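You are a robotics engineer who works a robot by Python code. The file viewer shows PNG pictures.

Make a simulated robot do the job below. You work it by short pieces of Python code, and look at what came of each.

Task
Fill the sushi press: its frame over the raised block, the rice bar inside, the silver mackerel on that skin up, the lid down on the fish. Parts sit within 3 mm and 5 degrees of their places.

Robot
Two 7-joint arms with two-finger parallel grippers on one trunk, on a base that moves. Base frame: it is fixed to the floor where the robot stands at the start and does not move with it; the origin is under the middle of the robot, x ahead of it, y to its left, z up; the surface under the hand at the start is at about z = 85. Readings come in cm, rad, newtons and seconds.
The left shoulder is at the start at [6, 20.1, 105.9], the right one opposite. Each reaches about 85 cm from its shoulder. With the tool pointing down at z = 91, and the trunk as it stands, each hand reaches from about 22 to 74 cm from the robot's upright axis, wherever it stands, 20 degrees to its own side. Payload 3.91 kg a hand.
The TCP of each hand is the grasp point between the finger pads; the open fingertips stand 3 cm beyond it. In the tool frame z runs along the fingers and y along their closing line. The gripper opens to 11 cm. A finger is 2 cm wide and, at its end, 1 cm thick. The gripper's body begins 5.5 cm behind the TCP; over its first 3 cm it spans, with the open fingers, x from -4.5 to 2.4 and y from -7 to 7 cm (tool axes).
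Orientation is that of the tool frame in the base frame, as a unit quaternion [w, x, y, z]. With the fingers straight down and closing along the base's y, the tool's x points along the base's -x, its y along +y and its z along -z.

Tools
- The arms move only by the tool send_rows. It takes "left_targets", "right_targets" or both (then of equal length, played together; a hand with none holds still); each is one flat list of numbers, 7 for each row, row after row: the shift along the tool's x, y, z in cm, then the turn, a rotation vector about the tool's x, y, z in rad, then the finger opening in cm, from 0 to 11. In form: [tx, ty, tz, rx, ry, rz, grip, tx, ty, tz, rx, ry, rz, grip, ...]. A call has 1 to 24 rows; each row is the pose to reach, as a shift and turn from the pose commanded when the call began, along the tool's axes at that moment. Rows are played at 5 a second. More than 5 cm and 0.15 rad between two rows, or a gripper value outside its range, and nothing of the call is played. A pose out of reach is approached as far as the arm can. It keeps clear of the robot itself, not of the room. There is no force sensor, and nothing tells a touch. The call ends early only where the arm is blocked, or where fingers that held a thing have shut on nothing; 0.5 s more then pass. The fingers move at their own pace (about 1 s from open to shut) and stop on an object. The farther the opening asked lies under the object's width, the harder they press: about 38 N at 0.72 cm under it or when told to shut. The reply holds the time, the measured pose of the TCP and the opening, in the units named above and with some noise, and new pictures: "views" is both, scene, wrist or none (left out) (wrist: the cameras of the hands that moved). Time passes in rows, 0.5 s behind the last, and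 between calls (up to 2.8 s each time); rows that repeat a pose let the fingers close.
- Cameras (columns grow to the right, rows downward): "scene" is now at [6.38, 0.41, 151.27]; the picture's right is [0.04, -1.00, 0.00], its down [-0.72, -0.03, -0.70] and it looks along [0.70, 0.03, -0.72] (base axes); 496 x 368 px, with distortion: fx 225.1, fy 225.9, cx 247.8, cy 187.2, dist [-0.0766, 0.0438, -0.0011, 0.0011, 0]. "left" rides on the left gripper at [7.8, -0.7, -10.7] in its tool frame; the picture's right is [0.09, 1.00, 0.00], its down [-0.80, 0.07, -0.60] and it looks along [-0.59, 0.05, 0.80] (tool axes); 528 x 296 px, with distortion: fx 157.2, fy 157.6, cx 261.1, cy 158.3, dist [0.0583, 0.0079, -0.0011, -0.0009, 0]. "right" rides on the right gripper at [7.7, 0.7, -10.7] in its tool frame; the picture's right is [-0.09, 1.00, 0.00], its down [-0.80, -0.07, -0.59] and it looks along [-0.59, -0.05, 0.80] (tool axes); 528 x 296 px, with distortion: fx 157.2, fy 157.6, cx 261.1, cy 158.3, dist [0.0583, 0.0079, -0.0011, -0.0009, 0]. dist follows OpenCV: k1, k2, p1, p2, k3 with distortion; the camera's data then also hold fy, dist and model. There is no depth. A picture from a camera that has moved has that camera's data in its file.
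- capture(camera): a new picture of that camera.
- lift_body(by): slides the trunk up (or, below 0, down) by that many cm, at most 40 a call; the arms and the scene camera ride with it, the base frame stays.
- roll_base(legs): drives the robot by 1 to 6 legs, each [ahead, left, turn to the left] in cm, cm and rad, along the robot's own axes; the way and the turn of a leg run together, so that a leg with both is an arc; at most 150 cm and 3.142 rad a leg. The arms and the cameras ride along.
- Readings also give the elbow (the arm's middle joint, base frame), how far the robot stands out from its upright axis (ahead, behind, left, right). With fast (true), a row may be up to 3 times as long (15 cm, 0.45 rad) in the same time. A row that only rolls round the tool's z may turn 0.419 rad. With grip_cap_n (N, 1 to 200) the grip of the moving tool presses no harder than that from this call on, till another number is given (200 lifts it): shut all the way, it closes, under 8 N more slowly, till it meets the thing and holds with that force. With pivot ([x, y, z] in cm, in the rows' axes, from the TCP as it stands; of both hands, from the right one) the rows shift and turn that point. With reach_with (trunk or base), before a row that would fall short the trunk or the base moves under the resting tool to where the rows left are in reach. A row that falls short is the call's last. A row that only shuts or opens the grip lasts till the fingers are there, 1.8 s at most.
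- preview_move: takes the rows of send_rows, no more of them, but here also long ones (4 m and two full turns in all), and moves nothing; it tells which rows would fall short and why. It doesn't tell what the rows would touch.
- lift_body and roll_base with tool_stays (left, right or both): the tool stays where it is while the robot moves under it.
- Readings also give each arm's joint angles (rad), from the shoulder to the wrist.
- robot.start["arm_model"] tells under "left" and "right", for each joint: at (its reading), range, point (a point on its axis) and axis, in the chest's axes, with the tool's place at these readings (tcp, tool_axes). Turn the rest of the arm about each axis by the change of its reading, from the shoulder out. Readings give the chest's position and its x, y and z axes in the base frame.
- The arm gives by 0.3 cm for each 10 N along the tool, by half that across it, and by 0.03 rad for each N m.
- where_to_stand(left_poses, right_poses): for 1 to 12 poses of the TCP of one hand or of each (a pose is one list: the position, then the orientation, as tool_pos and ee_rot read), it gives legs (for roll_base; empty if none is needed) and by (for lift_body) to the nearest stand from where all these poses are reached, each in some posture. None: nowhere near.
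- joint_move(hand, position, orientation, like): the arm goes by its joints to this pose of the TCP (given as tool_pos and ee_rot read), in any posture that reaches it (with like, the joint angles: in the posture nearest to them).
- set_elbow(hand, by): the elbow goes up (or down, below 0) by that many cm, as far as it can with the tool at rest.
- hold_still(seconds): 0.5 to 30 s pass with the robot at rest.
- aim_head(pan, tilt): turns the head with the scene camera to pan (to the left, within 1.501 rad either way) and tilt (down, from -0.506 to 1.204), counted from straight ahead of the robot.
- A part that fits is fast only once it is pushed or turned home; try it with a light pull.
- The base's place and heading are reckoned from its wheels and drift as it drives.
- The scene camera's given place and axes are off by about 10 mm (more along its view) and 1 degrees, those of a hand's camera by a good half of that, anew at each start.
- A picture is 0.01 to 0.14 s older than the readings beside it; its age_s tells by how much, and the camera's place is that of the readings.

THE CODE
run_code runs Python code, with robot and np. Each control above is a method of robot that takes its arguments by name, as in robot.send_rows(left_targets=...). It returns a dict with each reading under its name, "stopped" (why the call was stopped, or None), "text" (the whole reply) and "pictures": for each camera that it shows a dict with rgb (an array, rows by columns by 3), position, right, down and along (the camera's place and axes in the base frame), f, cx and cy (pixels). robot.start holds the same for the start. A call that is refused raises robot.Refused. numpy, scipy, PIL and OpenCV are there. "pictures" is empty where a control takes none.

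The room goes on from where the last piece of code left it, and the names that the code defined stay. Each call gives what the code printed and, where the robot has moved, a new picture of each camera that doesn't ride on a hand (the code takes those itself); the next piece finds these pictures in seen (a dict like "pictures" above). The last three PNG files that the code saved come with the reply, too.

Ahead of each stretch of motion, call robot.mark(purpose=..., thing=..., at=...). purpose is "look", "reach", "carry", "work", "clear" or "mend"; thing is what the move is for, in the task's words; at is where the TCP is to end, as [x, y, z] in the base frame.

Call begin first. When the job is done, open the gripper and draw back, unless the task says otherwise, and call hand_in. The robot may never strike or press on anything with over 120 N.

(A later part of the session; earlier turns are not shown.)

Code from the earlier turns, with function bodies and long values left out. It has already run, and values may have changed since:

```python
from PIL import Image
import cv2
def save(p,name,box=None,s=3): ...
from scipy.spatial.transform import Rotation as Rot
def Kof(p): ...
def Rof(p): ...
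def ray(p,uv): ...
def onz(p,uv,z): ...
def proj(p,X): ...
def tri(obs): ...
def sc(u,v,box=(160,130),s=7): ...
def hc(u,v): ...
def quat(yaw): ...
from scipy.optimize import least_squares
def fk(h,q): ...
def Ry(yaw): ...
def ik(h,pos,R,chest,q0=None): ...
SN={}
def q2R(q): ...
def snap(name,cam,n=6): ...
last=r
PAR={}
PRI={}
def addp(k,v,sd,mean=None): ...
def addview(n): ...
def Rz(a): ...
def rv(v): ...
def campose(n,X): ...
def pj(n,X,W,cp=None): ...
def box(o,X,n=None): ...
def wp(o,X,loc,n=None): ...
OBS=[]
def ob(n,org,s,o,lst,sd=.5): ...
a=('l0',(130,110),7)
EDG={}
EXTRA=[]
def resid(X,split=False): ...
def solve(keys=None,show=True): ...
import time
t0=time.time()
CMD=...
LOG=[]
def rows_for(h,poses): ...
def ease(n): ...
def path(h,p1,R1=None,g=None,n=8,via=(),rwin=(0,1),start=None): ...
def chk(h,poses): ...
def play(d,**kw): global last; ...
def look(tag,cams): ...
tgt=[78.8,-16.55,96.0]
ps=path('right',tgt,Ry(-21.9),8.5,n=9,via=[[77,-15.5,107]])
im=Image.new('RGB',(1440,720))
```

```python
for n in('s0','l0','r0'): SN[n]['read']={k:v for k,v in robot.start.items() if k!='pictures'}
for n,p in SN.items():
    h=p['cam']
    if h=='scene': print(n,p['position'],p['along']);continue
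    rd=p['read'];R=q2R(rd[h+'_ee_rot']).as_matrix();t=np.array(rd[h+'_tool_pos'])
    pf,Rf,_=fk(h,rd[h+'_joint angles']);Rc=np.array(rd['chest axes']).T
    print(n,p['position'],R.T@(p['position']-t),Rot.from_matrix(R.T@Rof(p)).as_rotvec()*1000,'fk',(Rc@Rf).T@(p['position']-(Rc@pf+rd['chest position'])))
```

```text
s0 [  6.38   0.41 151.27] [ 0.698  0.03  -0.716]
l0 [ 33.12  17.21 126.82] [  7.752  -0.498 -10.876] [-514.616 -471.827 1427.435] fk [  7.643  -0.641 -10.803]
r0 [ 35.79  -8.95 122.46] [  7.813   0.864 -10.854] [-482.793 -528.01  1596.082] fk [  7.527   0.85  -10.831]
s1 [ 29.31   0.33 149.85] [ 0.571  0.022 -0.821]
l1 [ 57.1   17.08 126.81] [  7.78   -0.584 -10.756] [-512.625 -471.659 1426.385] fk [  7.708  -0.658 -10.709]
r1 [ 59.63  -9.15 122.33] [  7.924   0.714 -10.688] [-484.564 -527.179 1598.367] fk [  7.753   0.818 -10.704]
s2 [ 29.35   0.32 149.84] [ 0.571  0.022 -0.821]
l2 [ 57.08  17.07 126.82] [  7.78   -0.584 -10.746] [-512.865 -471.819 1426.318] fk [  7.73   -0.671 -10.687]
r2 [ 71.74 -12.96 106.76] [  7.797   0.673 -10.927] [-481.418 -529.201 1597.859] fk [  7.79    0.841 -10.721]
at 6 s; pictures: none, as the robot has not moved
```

```python
from scipy.ndimage import map_coordinates, gaussian_filter1d
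TT={'left':np.array([7.77,-.66,-10.73]),'right':np.array([7.74,.72,-10.74])}
TR={}
def updTR():
    for h in TT: TR[h]=Rot.from_matrix([q2R(p['read'][h+'_ee_rot']).as_matrix().T@Rof(p) for p in SN.values() if p['cam']==h]).mean().as_matrix()
updTR()
def toolpose(h,tag,X=None):
    p=SN[h[0]+tag]
    if 'R0' not in p: p['R0']=Rof(p)
    R=p['R0'];t=p['position']
    if X is not None: v=X['v_'+h[0]+tag];t=t+v[:3];R=rv(v[3:])@R
    Rt=R@TR[h].T;return Rt,t-Rt@TT[h]
addp('tip',[1,3,0],[.15,.1,.05]);addp('screw',[2.4,2.5,5,-6],[.5,1,1,1])
box0=box
def box(o,X,n=None):
    if o.startswith('tip'):
        h=o[3:];R,t=toolpose(h,n[1:],X);g=SN[n]['read'][h+'_finger_gap'];a=X['tip']
        return R,t,np.array([2*a[0],g+a[2],a[1]])
    if o.startswith('scr'):
        h=o[4:];R,t=toolpose(h,n[1:],X);a=X['screw']
        return R,t,np.array([2*a[0],2*a[int(o[3])],a[3]])
    return box0(o,X,n)
a=('l1',(110,120),5)
ob(*a,'scr2left',[(1,-1,1,111,519),(1,1,1,1362,587)],.4);ob(*a,'scr1left',[(1,-1,1,420,526),(1,1,1,1088,564)],.4)
ob(*a,'tipleft',[(1,1,1,1053,123),(-1,1,1,1023,201),(1,-1,1,441,70)],.7)
a=('r1',(110,110),5)
ob(*a,'scr2right',[(1,-1,1,196,527),(1,1,1,1280,456)],.4);ob(*a,'scr1right',[(1,-1,1,435,507),(1,1,1,1018,469)],.4)
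ob(*a,'tipright',[(1,1,1,1047,95),(-1,1,1,1029,183),(1,-1,1,466,149),(-1,-1,1,494,225)],.6)
ob('r2',(190,125),16,'tipright',[(1,-1,1,398,215),(-1,-1,1,474,475)],.5)
ob('r2',(290,118),16,'tipright',[(1,1,1,958-720,192),(-1,1,1,943-720,460)],.5)
ob('l2',(0,0),5,'tipright',[(1,-1,1,384,637),(-1,-1,1,390,668),(1,1,1,637,724)],1)
a=('r2',(130,0),5)
ob(*a,'frame',[(1,1,1,798,904),(1,-1,1,592,917),(-1,-1,1,443,181),(-1,1,1,817,133)])
ob(*a,'hole',[(1,1,1,763,880),(1,-1,1,618,890),(-1,-1,1,510,246),(-1,1,1,759,216),(1,1,0,744,779),(1,-1,0,627,787)])
def inbox(o,X,n,c,W,m=0.):
    R,t,d=box(o,X,n);a=(c-t)@R;b=(W-t)@R;lo=np.array([-d[0]/2,-d[1]/2,0])-m;hi=np.array([d[0]/2,d[1]/2,d[2]])+m
    return slab(a,b,lo,hi)
def slab(a,b,lo,hi):
    dd=b-a;dd[np.abs(dd)<1e-9]=1e-9;t1=(lo-a)/dd;t2=(hi-a)/dd
    tn=np.minimum(t1,t2).max(1);tf=np.maximum(t1,t2).min(1);return (tn<tf)&(tn<0.999)&(tf>0)
def handocc(n,X,c,W):
    occ=np.zeros(len(W),bool);rd=SN[n]['read']
    for h in TT:
        R=q2R(rd[h+'_ee_rot']).as_matrix();t=np.array(rd[h+'_tool_pos']);g=rd[h+'_finger_gap']/2;a=(c-t)@R;b=(W-t)@R;m=.35 if SN[n]['cam']==h else .7
        bx=[([-1,g,-6],[1,g+1,3]),([-1,-g-1,-6],[1,-g,3]),([-1.1,g,-6],[1.1,g+1.9,1]),([-1.1,-g-1.9,-6],[1.1,-g,1]),([-4.5,-7,-12],[2.4,7,-5.5])]
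        if SN[n]['cam']!=h: bx+=[([-5,-5,-28],[5,5,-10]),([0,-3,-16],[10.5,3,-9.5])]
        for lo,hi in bx: occ|=slab(a,b,np.array(lo)-m,np.array(hi)+m)
    return occ
def E(spec):
    # 'u+1': the edge at u=+1, height 1 ; 'v-0' ; 'z+-': upright edge at u=+,v=-
    s=1 if spec[1]=='+' else -1
    if spec[0]=='u': z=float(spec[2]);return np.array([s,-1,z]),np.array([s,1,z])
    if spec[0]=='v': z=float(spec[2]);return np.array([-1,s,z]),np.array([1,s,z])
    s2=1 if spec[2]=='+' else -1;return np.array([s,s2,0.]),np.array([s,s2,1.])
TOP='u+1 u-1 v+1 v-1'
ESPEC={}
def edges(n,o,specs=TOP,occ=(),w=1.8,sd=.35,thr=6):
    ESPEC[(n,o)]=(specs,occ,w,sd,thr)
    X=PAR;p=SN[n];cp=campose(n,X);Ls=[];Us=[];Ns=[];H,Wd=p['avg'].shape[:2]
    for sp in specs.split():
        rg=(0,1)
        if ':' in sp: sp,a0,a1=sp.split(':');rg=(float(a0),float(a1))
        a,b=E(sp);a,b=a+(b-a)*rg[0],a+(b-a)*rg[1]
        ln=np.linalg.norm(np.diff(pj(n,X,wp(o,X,[a,b],n),cp),axis=0))
        if ln<6: continue
        k=int(np.clip(ln/4,2,14));m=min(.3,max(2.5/ln,.04));ts=np.linspace(m,1-m,k);loc=a+(b-a)*ts[:,None]
        W=wp(o,X,loc,n);uv=pj(n,X,W,cp);tg=pj(n,X,wp(o,X,loc+(b-a)*.01,n),cp)-uv;tg/=np.linalg.norm(tg,axis=1)[:,None];nr=tg[:,::-1]*[1,-1]
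        bad=handocc(n,X,cp[1],W)|(uv[:,0]<4)|(uv[:,1]<3)|(uv[:,0]>Wd-5)|(uv[:,1]>H-5)
        for q in occ: bad|=inbox(q,X,n,cp[1],W,.25)
        s=np.arange(-w-.6,w+.61,.1)
        for i in np.where(~bad)[0]:
            pts=uv[i]+s[:,None,None]*nr[i]+np.linspace(-1.5,1.5,5)[None,:,None]*tg[i]
            pr=cv2.remap(p['avg'],pts[...,0].astype(np.float32),pts[...,1].astype(np.float32),cv2.INTER_CUBIC).mean(1)
            g=np.linalg.norm(gaussian_filter1d(pr,4,axis=0,order=1,mode='nearest'),axis=1)*10
            j=g.argmax()
            if abs(s[j])>w-.3 or g[j]<thr: continue
            Ls.append(loc[i]);Us.append(uv[i]+s[j]*nr[i]);Ns.append(nr[i])
    if Ls: EDG[(n,o)]=(np.array(Ls),np.array(Us),np.array(Ns),sd)
    else: EDG.pop((n,o),None)
def overlay(n,objs,name,bx,s=5,gain=1,pts=True):
    im=np.array(Image.fromarray(np.clip(SN[n]['avg']*gain,0,255).astype(np.uint8)).crop(bx).resize((int((bx[2]-bx[0])*s),int((bx[3]-bx[1])*s)),Image.BICUBIC))
    tf=lambda uv:(((uv+.5-bx[:2])*s-.5)*16).round().astype(np.int32)
    cols=[(255,0,0),(0,255,255),(255,0,255),(0,255,0),(60,60,255),(255,255,0)]
    for i,o in enumerate(objs):
        sps='u+1 u-1 v+1 v-1 u+0 u-0 v+0 v-0 z++ z+- z-+ z--'
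        if isinstance(o,tuple): o,sps=o
        for sp in sps.split():
            a,b=E(sp);uv=pj(n,PAR,wp(o,PAR,a+(b-a)*np.linspace(0,1,12)[:,None],n))
            cv2.polylines(im,[tf(np.clip(uv,-2000,2000))],False,cols[i%6],1,cv2.LINE_AA,4)
        if pts and (n,o) in EDG:
            for u in tf(EDG[(n,o)][1]): cv2.circle(im,tuple(int(x) for x in u),40,(0,0,255),-1,cv2.LINE_AA,4)
    Image.fromarray(im).save(name)
def rep(pref=''):
    for k,r in resid(PAR,True):
        if pref in k[0]: print(k,len(r),'rms %.2f'%np.sqrt((r**2).mean()),end=' | ')
    print()
solve(show=False)
for n in('s1','l1','r1','r2'):
    edges(n,'frame',TOP if n in('r2',) else {'s1':'u+1 u-1 v-1 u-0','l1':'u+1 v-1 v+1 v+0','r1':'u+1 v-1 u-1'}[n]);edges(n,'hole')
edges('r2','hole',TOP+' v+0:.1:.9 v-0:.1:.9 u+0',thr=4)
for n in('s1','l1','r1'):
    edges(n,'block');edges(n,'board','u+1 u-1 v-1')
solve();rep()
overlay('r2',['frame','hole','mat'],'r.png',(130,0,400,230))
R,t=toolpose('right','2',PAR);print(t,R)
```

```text
cost 117.70118340837418 967
cam_scene [-1.292 -0.923  2.128 -0.002 -0.006 -0.007] +- [0.259 0.254 0.183 0.003 0.004 0.002]
cam_left [ 0.137 -0.759  0.846  0.008 -0.001 -0.005] +- [0.021 0.07  0.111 0.002 0.002 0.002]
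cam_right [ 0.131 -0.248  0.042  0.008 -0.004  0.008] +- [0.033 0.071 0.114 0.003 0.002 0.002]
stand0 [-0.063 -0.077 -0.001] +- [0.118 0.17  0.003]
zt [85.034] +- [0.164]
board_p [58.042  0.224 88.563] +- [0.072 0.051 0.114]
board_d [21.862  9.885  1.785] +- [0.06  0.036 0.059]
block_d [14.827  4.052  1.207] +- [0.044 0.017 0.036]
frame_p [ 78.72  -16.102 -22.204] +- [0.091 0.066 0.128]
frame_d [16.678  5.959  5.082  0.91 ] +- [0.063 0.021 0.034 0.006]
lid_p [59.606 24.539  8.708] +- [0.095 0.093 0.264]
lid_d [14.839  4.084  1.494] +- [0.073 0.057 0.088]
handle_d [9.846 1.759 2.117] +- [0.118 0.147 0.152]
mat_p [ 84.131  11.73  103.783] +- [0.146 0.083 0.188]
mat_d [23.753 22.822  0.788] +- [0.125 0.146 0.121]
zr [1.955] +- [0.14]
rice_p [ 77.026   9.977 104.655] +- [0.113 0.071 0.337]
rice_d [14.518  3.818  1.91 ] +- [0.1   0.092 0.13 ]
sal_p [ 84.339  11.716 103.209] +- [0.196 0.094 0.648]
mack_p [ 91.658  13.591 103.113] +- [0.279 0.134 1.209]
fish_d [14.383  3.636  0.376] +- [0.131 0.187 0.219]
tip [0.928 2.965 0.   ] +- [0.02  0.096 0.046]
screw [ 2.234  2.518  4.588 -6.275] +- [0.141 0.065 0.117 0.144]
('s1', 'board', 'pt') 8 rms 0.49 | ('s1', 'block', 'pt') 8 rms 0.33 | ('s1', 'frame', 'pt') 12 rms 0.37 | ('s1', 'hole', 'pt') 8 rms 0.52 | ('s1', 'lid', 'pt') 8 rms 0.64 | ('s1', 'handle', 'pt') 6 rms 0.44 | ('s1', 'mat', 'pt') 8 rms 0.20 | ('s1', 'rice', 'pt') 12 rms 0.37 | ('s1', 'sal', 'pt') 8 rms 0.27 | ('s1', 'mack', 'pt') 4 rms 0.38 | ('l1', 'board', 'pt') 6 rms 0.64 | ('l1', 'block', 'pt') 8 rms 0.49 | ('l1', 'frame', 'pt') 14 rms 0.72 | ('l1', 'hole', 'pt') 8 rms 0.50 | ('l1', 'lid', 'pt') 8 rms 0.51 | ('l1', 'handle', 'pt') 6 rms 0.31 | ('l1', 'mat', 'pt') 8 rms 0.61 | ('l1', 'rice', 'pt') 8 rms 0.55 | ('l1', 'sal', 'pt') 6 rms 0.30 | ('l1', 'mack', 'pt') 6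 rms 0.18 | ('r1', 'board', 'pt') 4 rms 0.89 | ('r1', 'block', 'pt') 6 rms 0.82 | ('r1', 'frame', 'pt') 12 rms 0.75 | ('r1', 'hole', 'pt') 8 rms 0.93 | ('r1', 'lid', 'pt') 6 rms 0.71 | ('r1', 'handle', 'pt') 4 rms 0.52 | ('r1', 'mat', 'pt') 8 rms 0.67 | ('r1', 'rice', 'pt') 8 rms 0.37 | ('s0', 'board', 'pt') 12 rms 0.39 | ('s0', 'block', 'pt') 6 rms 0.38 | ('s0', 'mat', 'pt') 4 rms 0.11 | ('s0', 'lid', 'pt') 6 rms 0.43 | ('s0', 'mack', 'pt') 8 rms 0.32 | ('r0', 'board', 'pt') 6 rms 0.11 | ('r0', 'block', 'pt') 4 rms 0.44 | ('r0', 'lid', 'pt') 4 rms 0.11 | ('l0', 'board', 'pt') 6 rms 0.44 | ('l0', 'block', 'pt') 6 rms 0.28 | ('l0', 'mat', 'pt') 4 rms 0.55 | ('l0', 'lid', 'pt') 6 rms 0.57 | ('l1', 'scr2left', 'pt') 4 rms 0.34 | ('l1', 'scr1left', 'pt') 4 rms 0.05 | ('l1', 'tipleft', 'pt') 6 rms 0.43 | ('r1', 'scr2right', 'pt') 4 rms 0.20 | ('r1', 'scr1right', 'pt') 4 rms 0.17 | ('r1', 'tipright', 'pt') 8 rms 0.84 | ('r2', 'tipright', 'pt') 4 rms 0.48 | ('r2', 'tipright', 'pt') 4 rms 1.02 | ('l2', 'tipright', 'pt') 6 rms 0.38 | ('r2', 'frame', 'pt') 8 rms 0.63 | ('r2', 'hole', 'pt') 12 rms 0.71 | ('s1', 'frame', 'e') 12 rms 0.46 | ('s1', 'hole', 'e') 16 rms 0.62 | ('l1', 'frame', 'e') 37 rms 0.36 | ('l1', 'hole', 'e') 35 rms 0.39 | ('r1', 'frame', 'e') 26 rms 0.41 | ('r1', 'hole', 'e') 33 rms 1.13 | ('r2', 'frame', 'e') 41 rms 0.39 | ('r2', 'hole', 'e') 81 rms 0.48 | ('s1', 'block', 'e') 31 rms 0.36 | ('s1', 'board', 'e') 28 rms 0.79 | ('l1', 'block', 'e') 43 rms 0.38 | ('l1', 'board', 'e') 37 rms 0.31 | ('r1', 'block', 'e') 33 rms 0.29 | ('r1', 'board', 'e') 32 rms 0.59 | 
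[ 78.636 -16.499  95.945] [[-0.928  0.372  0.001]
 [ 0.372  0.928  0.003]
 [-0.     0.003 -1.   ]]
at 6 s; pictures: r.png
```

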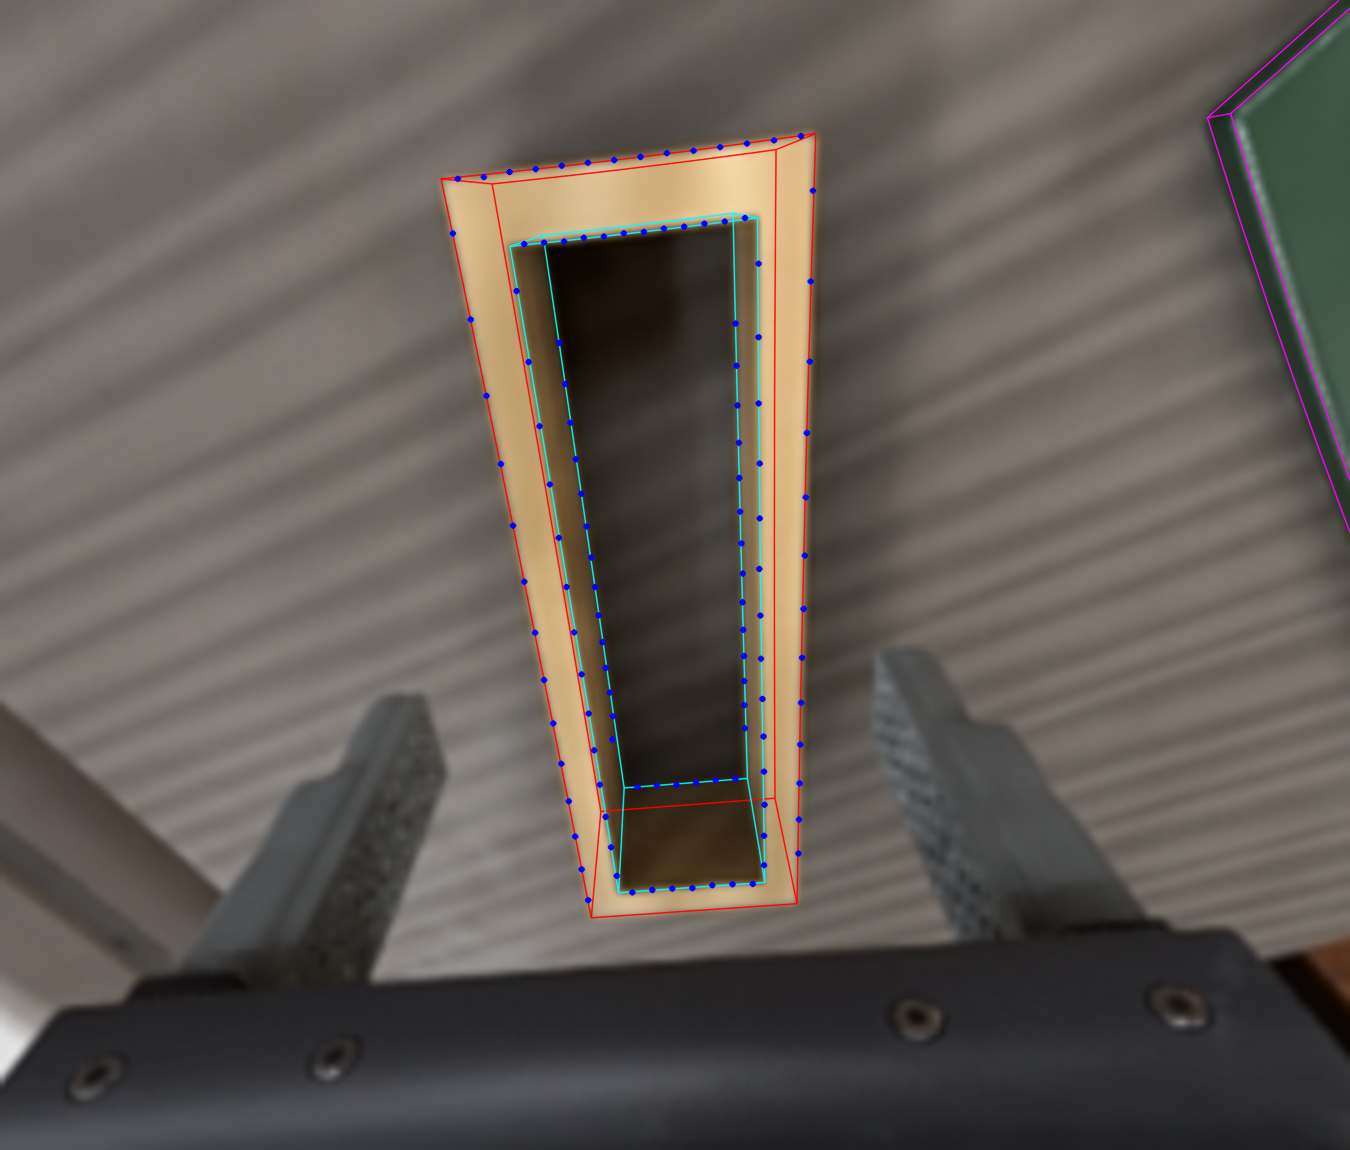

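```python
tgt=[78.85,-16.15,90.3]
Rg=rv([-.002,.001,0])@Ry(-22.25)
ps=path('right',tgt,Rg,7.6,n=5,via=[[78.85,-16.15,94]],rwin=(0,.5))
ps.append((np.array(tgt),Rg,0.))
robot.mark(purpose='reach',thing='frame of the sushi press',at=tgt)
play({'right':ps},grip_cap_n=25)
look('3',['right'])
print(toolpose('right','3'))
overlay('r3',['frame','hole'],'r.png',(130,0,400,230))
```

```text
right cmd [ 78.85 -16.15  90.3 ] err [-0.04 -0.09  0.05] rot err [-3.1  4.1 -2.1] gap 5.96 q [0.098, 0.848, 0.339, 1.431, -0.703, 1.07, 0.932]
stopped None t 8.7 chest [24.32, 0.02, 105.84] base [23.82, 0.01, -0.002]
(array([[-0.925,  0.379, -0.006],
       [ 0.379,  0.925, -0.004],
       [ 0.004, -0.006, -1.   ]]), array([ 78.617, -16.149,  90.286]))
at 9 s; pictures: scene, r.png
```

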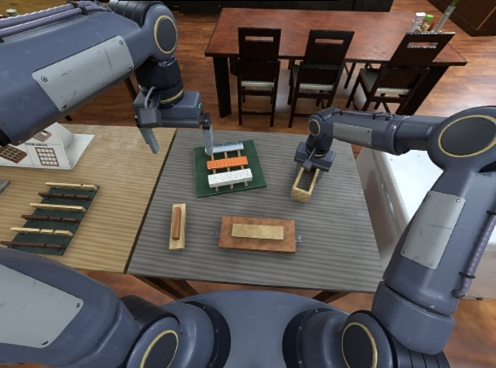

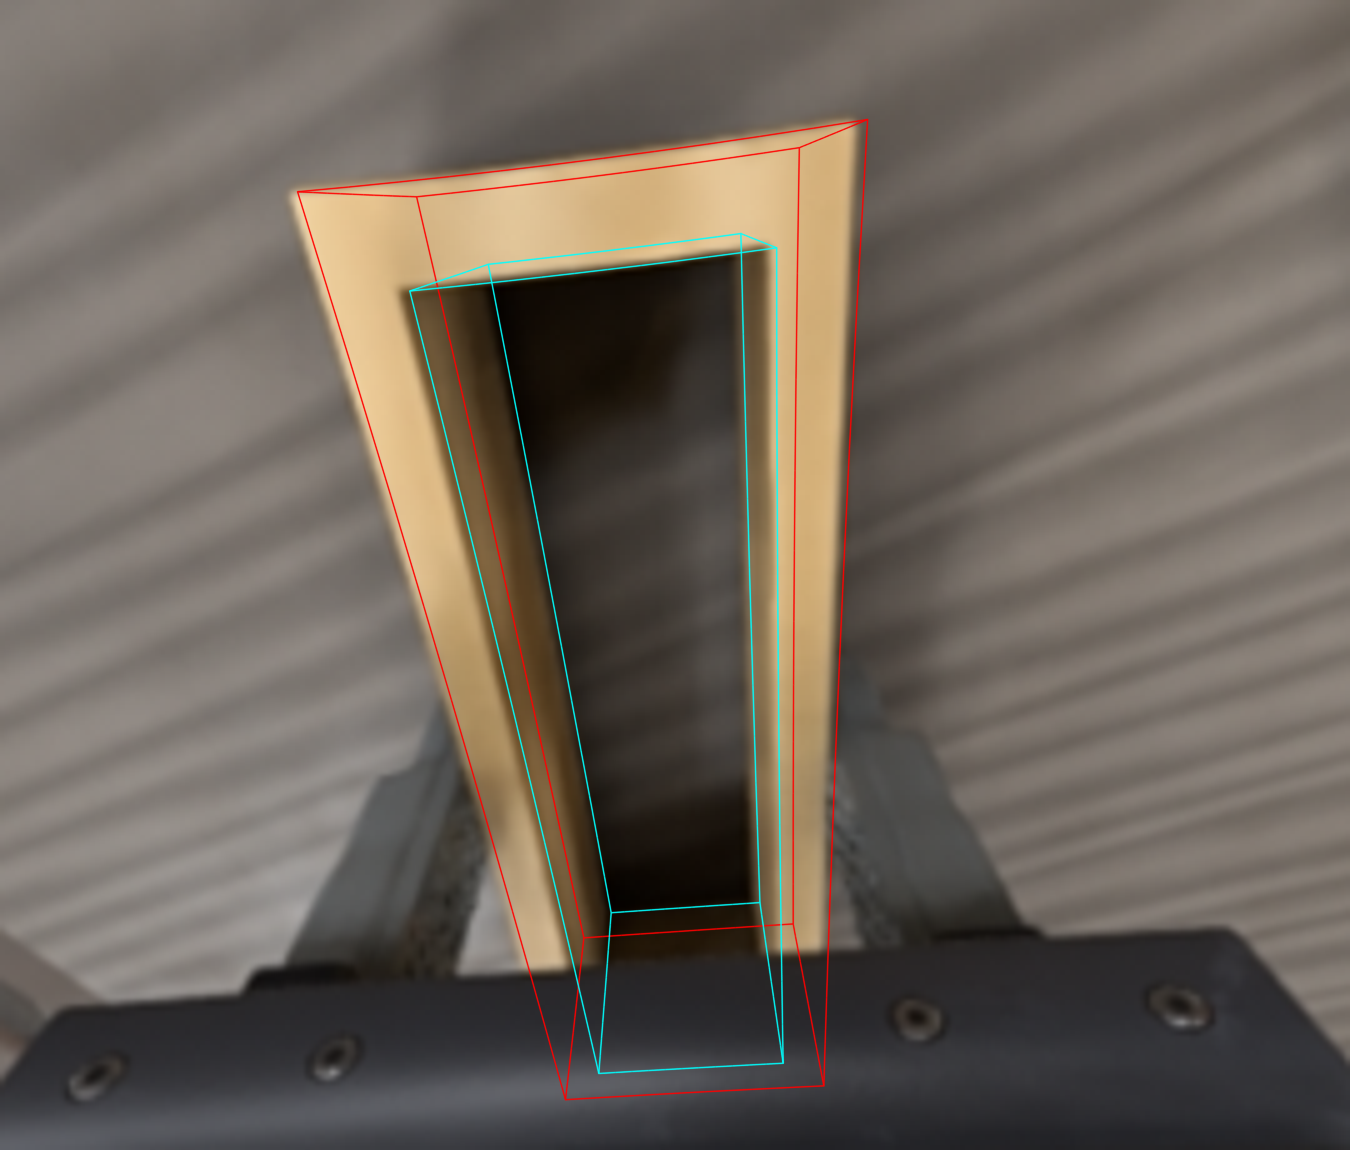

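```python
tgt=[58.2,0.2,94.8]
ps=path('right',tgt,Ry(88.56),0,n=21,via=[[78.85,-16.15,99],[59,-1,99.5]],rwin=(.08,.98))
print(chk('right',ps));print(robot.preview_move(right_targets=rows_for('right',ps))['text'])
robot.mark(purpose='carry',thing='frame of the sushi press',at=[58.2,0.2,92.1])
play({'right':ps})
look('4',['scene','left','right'])
print(toolpose('right','4'))
overlay('r4',[('block',TOP),('board',TOP)],'r.png',(130,0,400,230));overlay('l4',['board'],'l.png',(20,0,270,150));overlay('s4',['board'],'s.png',(200,180,320,280),10)
```

```text
(np.float64(2.435095224289832), 0.13550925871623154)
every row is in reach
right cmd [58.2  0.2 94.8] err [-0.09 -0.14  0.15] rot err [5.7 2.8 2.5] gap 5.96 q [-0.047, 0.759, 0.819, 1.979, -0.89, 1.107, -0.147]
stopped None t 13.3 chest [24.28, 0.05, 105.82] base [23.82, 0.01, -0.002]
(array([[-0.021, -1.   , -0.003],
       [-1.   ,  0.021,  0.004],
       [-0.004,  0.003, -1.   ]]), array([58.087,  0.248, 94.84 ]))
at 13 s; pictures: scene, r.png, l.png, s.png
```

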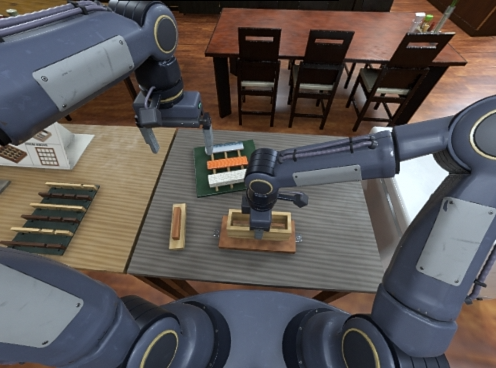

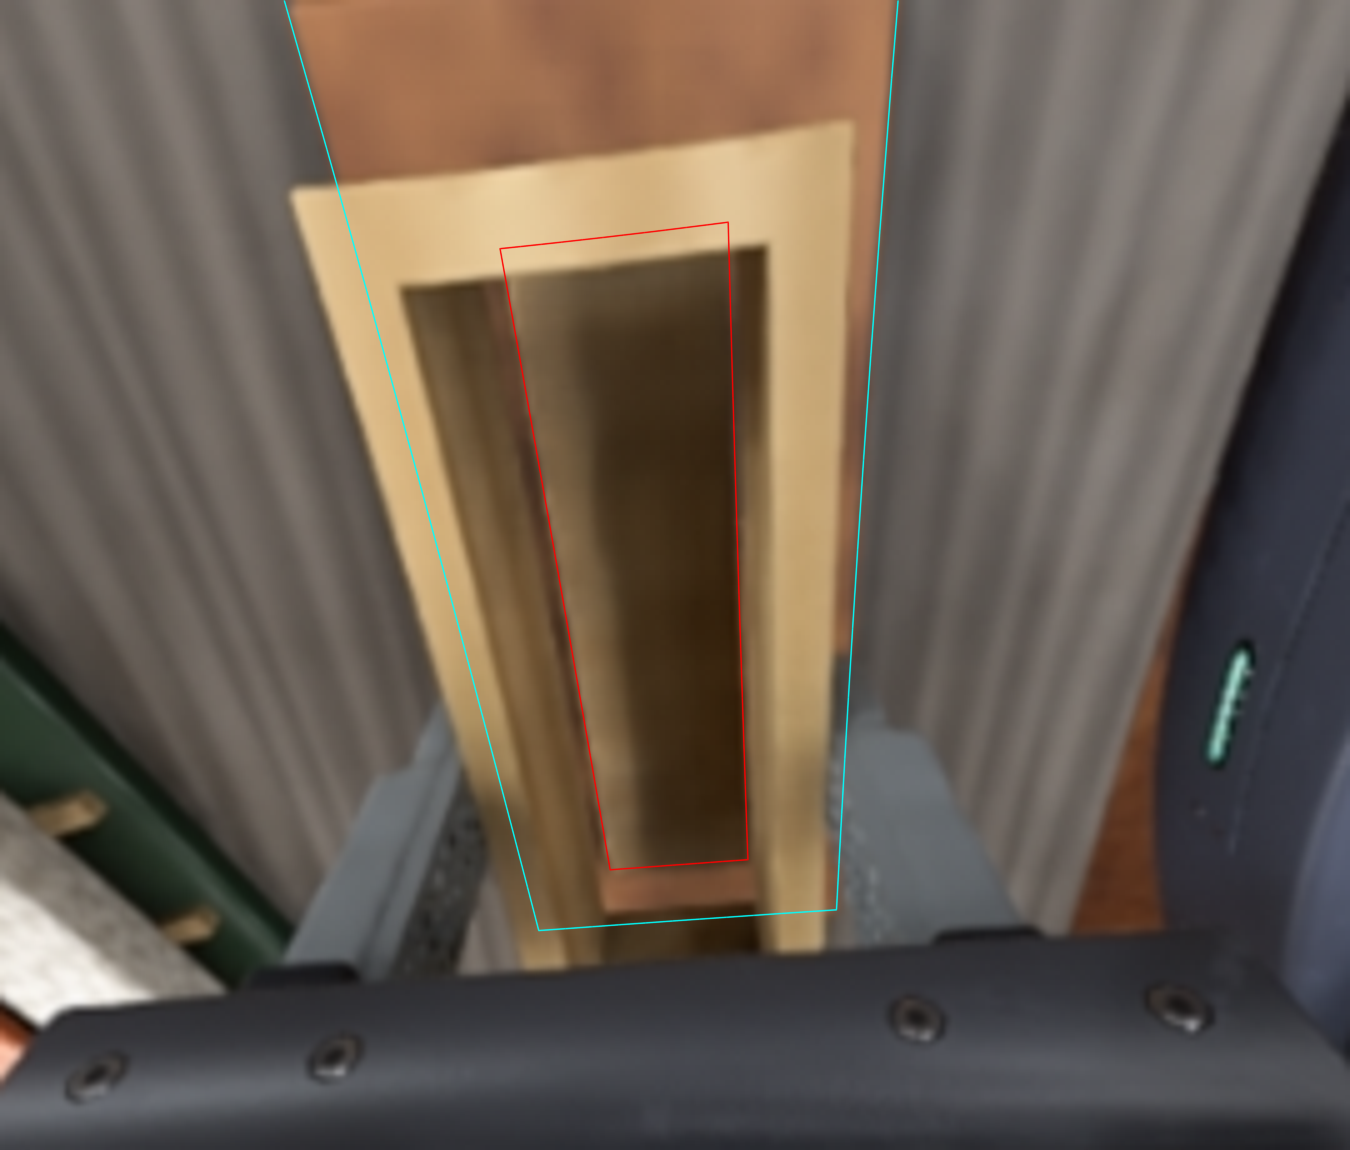

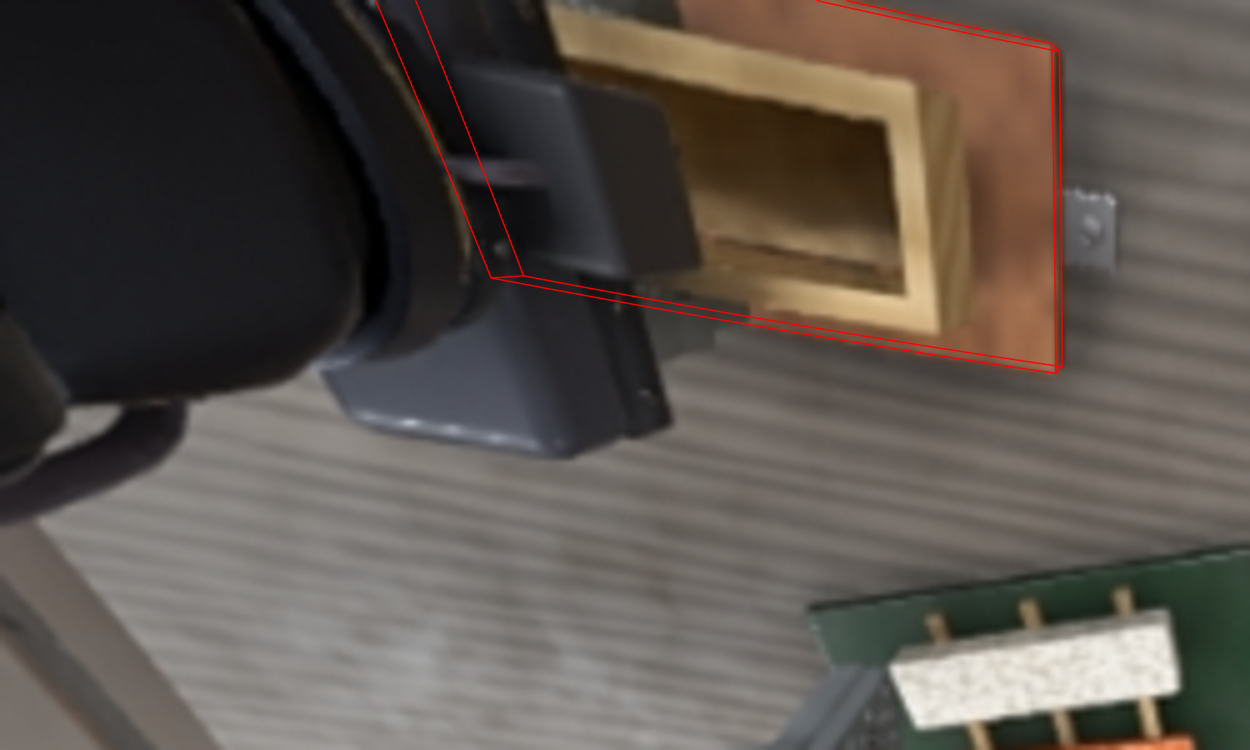

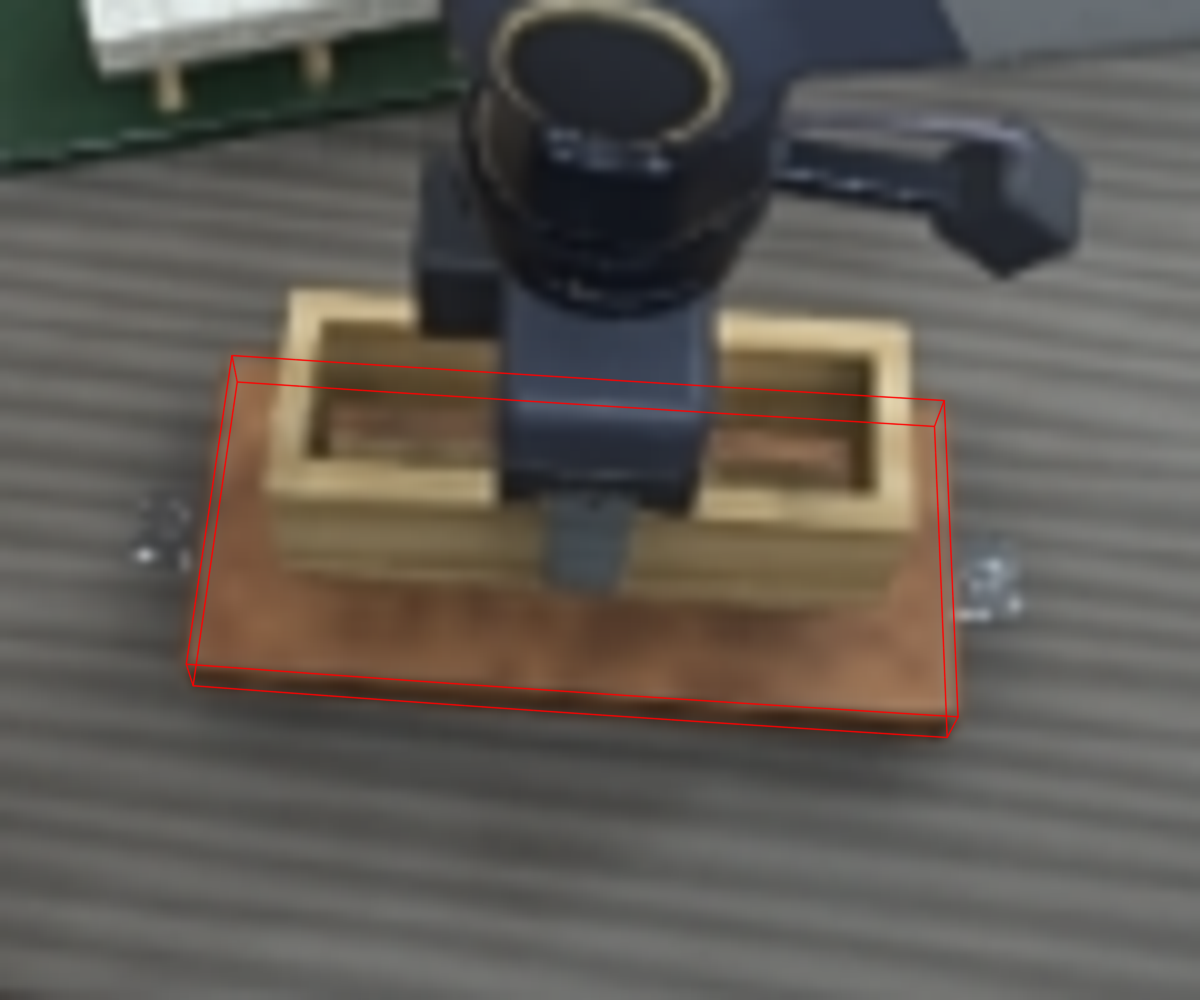

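```python
F=np.diag([-1,1,-1.])
def held(h,key,X,n):
    R,t=toolpose(h,n[1:],X);g=X[key];R=R@F
    return R@rv(g[3:]),t+R@g[:3]
def dims(o,X):
    if o=='hole': d=X['frame_d'];return np.array([d[0]-2*d[3],d[1]-2*d[3],d[2]])
    return X[{'mack':'fish'}.get(o,o)+'_d'][:3]
HELD={'hframe':('right','g_frame','frame'),'hhole':('right','g_frame','hole')}
box1=box
def box(o,X,n=None):
    if o in HELD:
        h,k,d=HELD[o];R,t=held(h,k,X,n)
        if d=='handle': t=t+R[:,2]*X['lid_d'][2]
        return R,t,dims(d,X)
    return box1(o,X,n)
addp('g_frame',[0.05,0,-5.25,0,0,0],[1,.06,1,.01,.03,.01])
a=('r4',(130,0),5)
ob(*a,'hframe',[(-1,-1,1,290,188),(-1,1,1,855,119)]);ob(*a,'hhole',[(-1,-1,1,398,287),(-1,1,1,768,243),(1,1,0,756,902),(1,-1,0,604,912)])
solve(['g_frame'],show=False)
def refit(ns=None,keys=None,it=2,show=True):
    for i in range(it):
        for (n,o),a in list(ESPEC.items()):
            if ns is None or n in ns: edges(n,o,*a)
        solve(keys,show=show if i==it-1 else False)
for n in('r3','r4'):
    edges(n,'hframe','u-1 v+1 v-1');edges(n,'hhole','u-1 v+1 v-1 u+0 v+0:.1:.9 v-0:.1:.9' if n=='r3' else 'u-1 v+1 v-1 u+0',thr=3)
edges('r4','board','v+1:.1:.55 v-1:.05:.12');edges('r4','block','u+1 v-1:.1:.95',thr=3)
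edges('l4','hframe','u+1 v+1:.65:1 v-1:.8:1 u+0');edges('l4','hhole','u+1 v+1:.7:1 v-1:.8:1');edges('l4','board','u+1 v-1:.75:1 v+1:.75:1')
edges('s4','hframe','u+1 u-1 v+1:0:.3 v+1:.7:1 v-1:0:.28 v-1:.82:1');edges('s4','hhole','u+1 u-1 v+1:0:.28 v+1:.7:1 v-1:0:.25 v-1:.85:1');edges('s4','board','u+1 u-1 v+1')
for n in('s1','s4','l1','l4'): edges(n,'rice','v-1 u+1 u-1' if n[0]=='s' else 'v-1 u+1');edges(n,'mat','u+1' if n[0]=='l' else 'u-1:0:.4')
edges('s1','board',TOP)
def frame_on_table(X):
    R,t,d=box('hframe',X,'r3');return np.r_[(t[2]-X['zt'][0])/.03,R[2,0]/.002,R[2,1]/.006]
EXTRA.append(frame_on_table)
refit();rep('4')
def rel(o,n,ref):
    R,t,d=box(o,PAR,n);Rb,tb,db=box(ref,PAR,n)
    print(o,'-',ref,'d',t-tb,'rot mrad',1000*Rot.from_matrix(R@Rb.T).as_rotvec() if R[:,0]@Rb[:,0]>0 else 1000*Rot.from_matrix(R@Rz(np.pi)@Rb.T).as_rotvec())
rel('hframe','r4','block');print(toolpose('right','4',PAR))
for k in PAR:
    if k.startswith('v_'): print(k,PAR[k][:3],PAR[k][3:]*1000)
overlay('r4',[('block',TOP),('board',TOP),'hhole',('hframe',TOP)],'r.png',(170,0,330,210),7,1.5)
```

```text
cost 236.19031779626303 1433
cam_scene [-1.557 -0.848  2.234 -0.001 -0.003 -0.006] +- [0.195 0.187 0.154 0.003 0.003 0.002]
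cam_left [ 0.133 -0.765  0.792  0.007 -0.001 -0.004] +- [0.02  0.066 0.102 0.002 0.002 0.001]
cam_right [ 0.145 -0.234 -0.023  0.008 -0.005  0.008] +- [0.03  0.066 0.104 0.002 0.002 0.001]
stand0 [-0.052 -0.055 -0.   ] +- [0.103 0.166 0.002]
zt [85.015] +- [0.135]
board_p [58.036  0.281 88.488] +- [0.049 0.041 0.104]
board_d [21.854  9.866  1.815] +- [0.047 0.025 0.049]
block_d [14.814  4.055  1.234] +- [0.037 0.015 0.031]
frame_p [ 78.696 -16.073 -22.267] +- [0.065 0.054 0.119]
frame_d [16.678  5.952  5.117  0.892] +- [0.043 0.016 0.026 0.004]
lid_p [59.622 24.586  8.666] +- [0.074 0.077 0.262]
lid_d [14.842  4.077  1.538] +- [0.067 0.057 0.086]
handle_d [9.85  1.753 2.119] +- [0.117 0.147 0.152]
mat_p [ 84.165  11.8   103.491] +- [0.117 0.064 0.163]
mat_d [23.767 22.842  0.771] +- [0.081 0.134 0.1  ]
zr [1.978] +- [0.125]
rice_p [ 77.042  10.01  104.569] +- [0.082 0.055 0.219]
rice_d [14.538  3.843  1.936] +- [0.066 0.064 0.126]
sal_p [ 84.379  11.721 103.195] +- [0.179 0.087 0.643]
mack_p [ 91.702  13.581 103.063] +- [0.258 0.127 1.208]
fish_d [14.386  3.658  0.352] +- [0.129 0.186 0.218]
tip [0.932 2.964 0.026] +- [0.02  0.096 0.042]
screw [ 2.198  2.549  4.644 -6.281] +- [0.129 0.059 0.107 0.136]
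g_frame [ 0.04   0.003 -5.246  0.004 -0.002 -0.001] +- [0.042 0.018 0.121 0.002 0.002 0.002]
('r4', 'hframe', 'pt') 4 rms 0.71 | ('r4', 'hhole', 'pt') 8 rms 0.44 | ('r4', 'hframe', 'e') 26 rms 0.45 | ('r4', 'hhole', 'e') 31 rms 1.18 | ('r4', 'board', 'e') 18 rms 0.95 | ('r4', 'block', 'e') 20 rms 0.39 | ('l4', 'hframe', 'e') 36 rms 0.66 | ('l4', 'hhole', 'e') 20 rms 0.69 | ('l4', 'board', 'e') 25 rms 0.43 | ('s4', 'hframe', 'e') 14 rms 0.39 | ('s4', 'hhole', 'e') 8 rms 0.44 | ('s4', 'board', 'e') 27 rms 0.33 | ('s4', 'rice', 'e') 7 rms 0.31 | ('l4', 'rice', 'e') 16 rms 0.30 | ('l4', 'mat', 'e') 12 rms 2.09 | 
hframe - block d [ 0.017 -0.066  2.817] rot mrad [4.985 7.554 4.864]
(array([[-0.021, -1.   , -0.003],
       [-1.   ,  0.021,  0.003],
       [-0.003,  0.003, -1.   ]]), array([58.072,  0.162, 94.893]))
v_s0 [-0.003  0.007 -0.009] [0.141 0.286 0.455]
v_l0 [ 0.011 -0.025  0.02 ] [-0.525 -0.483 -0.242]
v_r0 [-0.009  0.016 -0.018] [ 0.194  0.333 -0.007]
v_s1 [-0.014  0.004  0.037] [-0.209 -0.03  -0.203]
v_l1 [0.028 0.01  0.025] [-0.231  0.553  0.111]
v_r1 [ 0.027  0.069 -0.013] [-1.372 -0.989  0.153]
v_s2 [-0.  0.  0.] [-0. -0.  0.]
v_l2 [ 0.004  0.006 -0.004] [ 0.134 -0.018  0.168]
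v_r2 [-0.033 -0.01  -0.09 ] [ 0.374  0.331 -0.322]
v_r3 [ 0.    -0.    -0.024] [-0.056 -0.441 -0.   ]
v_s4 [ 0.026  0.002 -0.028] [-0.008 -0.255 -0.167]
v_l4 [-0.034 -0.011  0.039] [ 0.219 -0.326 -0.006]
v_r4 [-0.004 -0.069  0.066] [-1.573  0.779  0.359]
at 13 s; pictures: r.png
```

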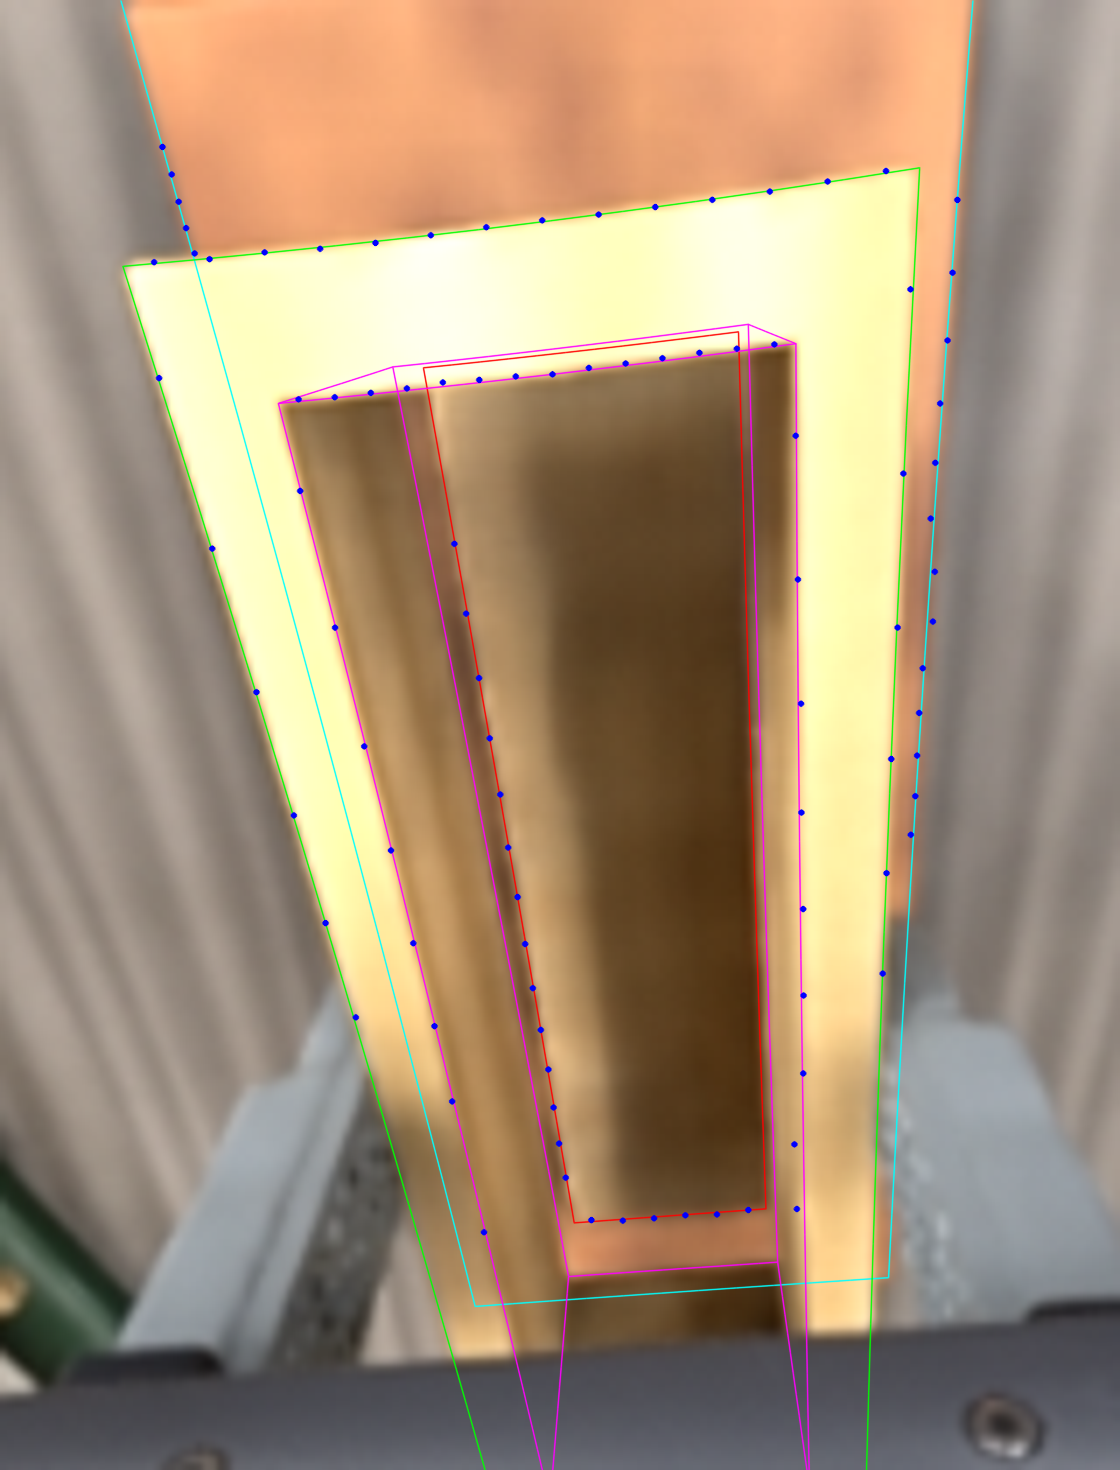

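```python
def aimat(h,o,n,Rd,td):
    R,t,d=box(o,PAR,n)
    if R[:,0]@Rd[:,0]<0: Rd=Rd@Rz(np.pi)
    D=Rd@R.T;Rt,tt=toolpose(h,n[1:],PAR);new=np.array(td)+D@(tt-t)
    return CMD[h][0]+new-tt,D@CMD[h][1]
Rb,tb,db=box('block',PAR)
p1,R1=aimat('right','hframe','r4',Rb,tb+[0,0,db[2]+.3]);print(p1)
play({'right':path('right',p1,R1,0,n=3,rwin=(0,.7))})
look('5',['scene','left','right'])
def copyspec(a,b):
    for (n,o),s in list(ESPEC.items()):
        if n[1:]==a and n[0]+b in SN: ESPEC[(n[0]+b,o)]=s
copyspec('4','5');ESPEC[('r5','block')]=('u+1',(),1.2,.5,3);ESPEC[('r5','hhole')]=('u-1 v+1:0:.6 v-1',(),1.8,.35,3)
ESPEC[('r5','board')]=('v+1:.14:.55 v-1:.1:.15',(),1.8,.35,4)
refit(['r5','l5','s5'],['v_r5','v_l5','v_s5'],show=False);rep('5')
rel('hframe','r5','block');print(toolpose('right','5',PAR)[1],toolpose('right','5')[1])
overlay('r5',[('block',TOP),('board',TOP),'hhole'],'r.png',(170,0,330,210),7,1.5)
save(np.clip(SN['r5']['avg']*1.8,0,255).astype(np.uint8),'r2.png',(170,0,330,210),7)
```

```text
[58.144  0.292 93.517]
right cmd [58.144  0.292 93.517] err [-0.074  0.088  0.043] rot err [-0.7  2.  -1.1] gap 5.96 q [-0.068, 0.784, 0.785, 1.991, -0.927, 1.08, -0.108]
stopped None t 14.2 chest [24.28, 0.06, 105.82] base [23.82, 0.01, -0.002]
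('r5', 'hframe', 'e') 26 rms 0.44 | ('r5', 'hhole', 'e') 37 rms 0.54 | ('r5', 'board', 'e') 13 rms 1.08 | ('r5', 'block', 'e') 7 rms 1.08 | ('l5', 'hframe', 'e') 33 rms 0.64 | ('l5', 'hhole', 'e') 20 rms 0.62 | ('l5', 'board', 'e') 24 rms 0.47 | ('s5', 'hframe', 'e') 13 rms 0.80 | ('s5', 'hhole', 'e') 7 rms 0.87 | ('s5', 'board', 'e') 27 rms 0.61 | ('s5', 'rice', 'e') 6 rms 0.22 | ('l5', 'rice', 'e') 16 rms 0.34 | ('l5', 'mat', 'e') 11 rms 2.14 | 
hframe - block d [ 0.005 -0.08   1.382] rot mrad [-6.225  1.527 -6.622]
[58.029  0.207 93.458] [58.097  0.238 93.401]
at 14 s; pictures: scene, r.png, r2.png
```

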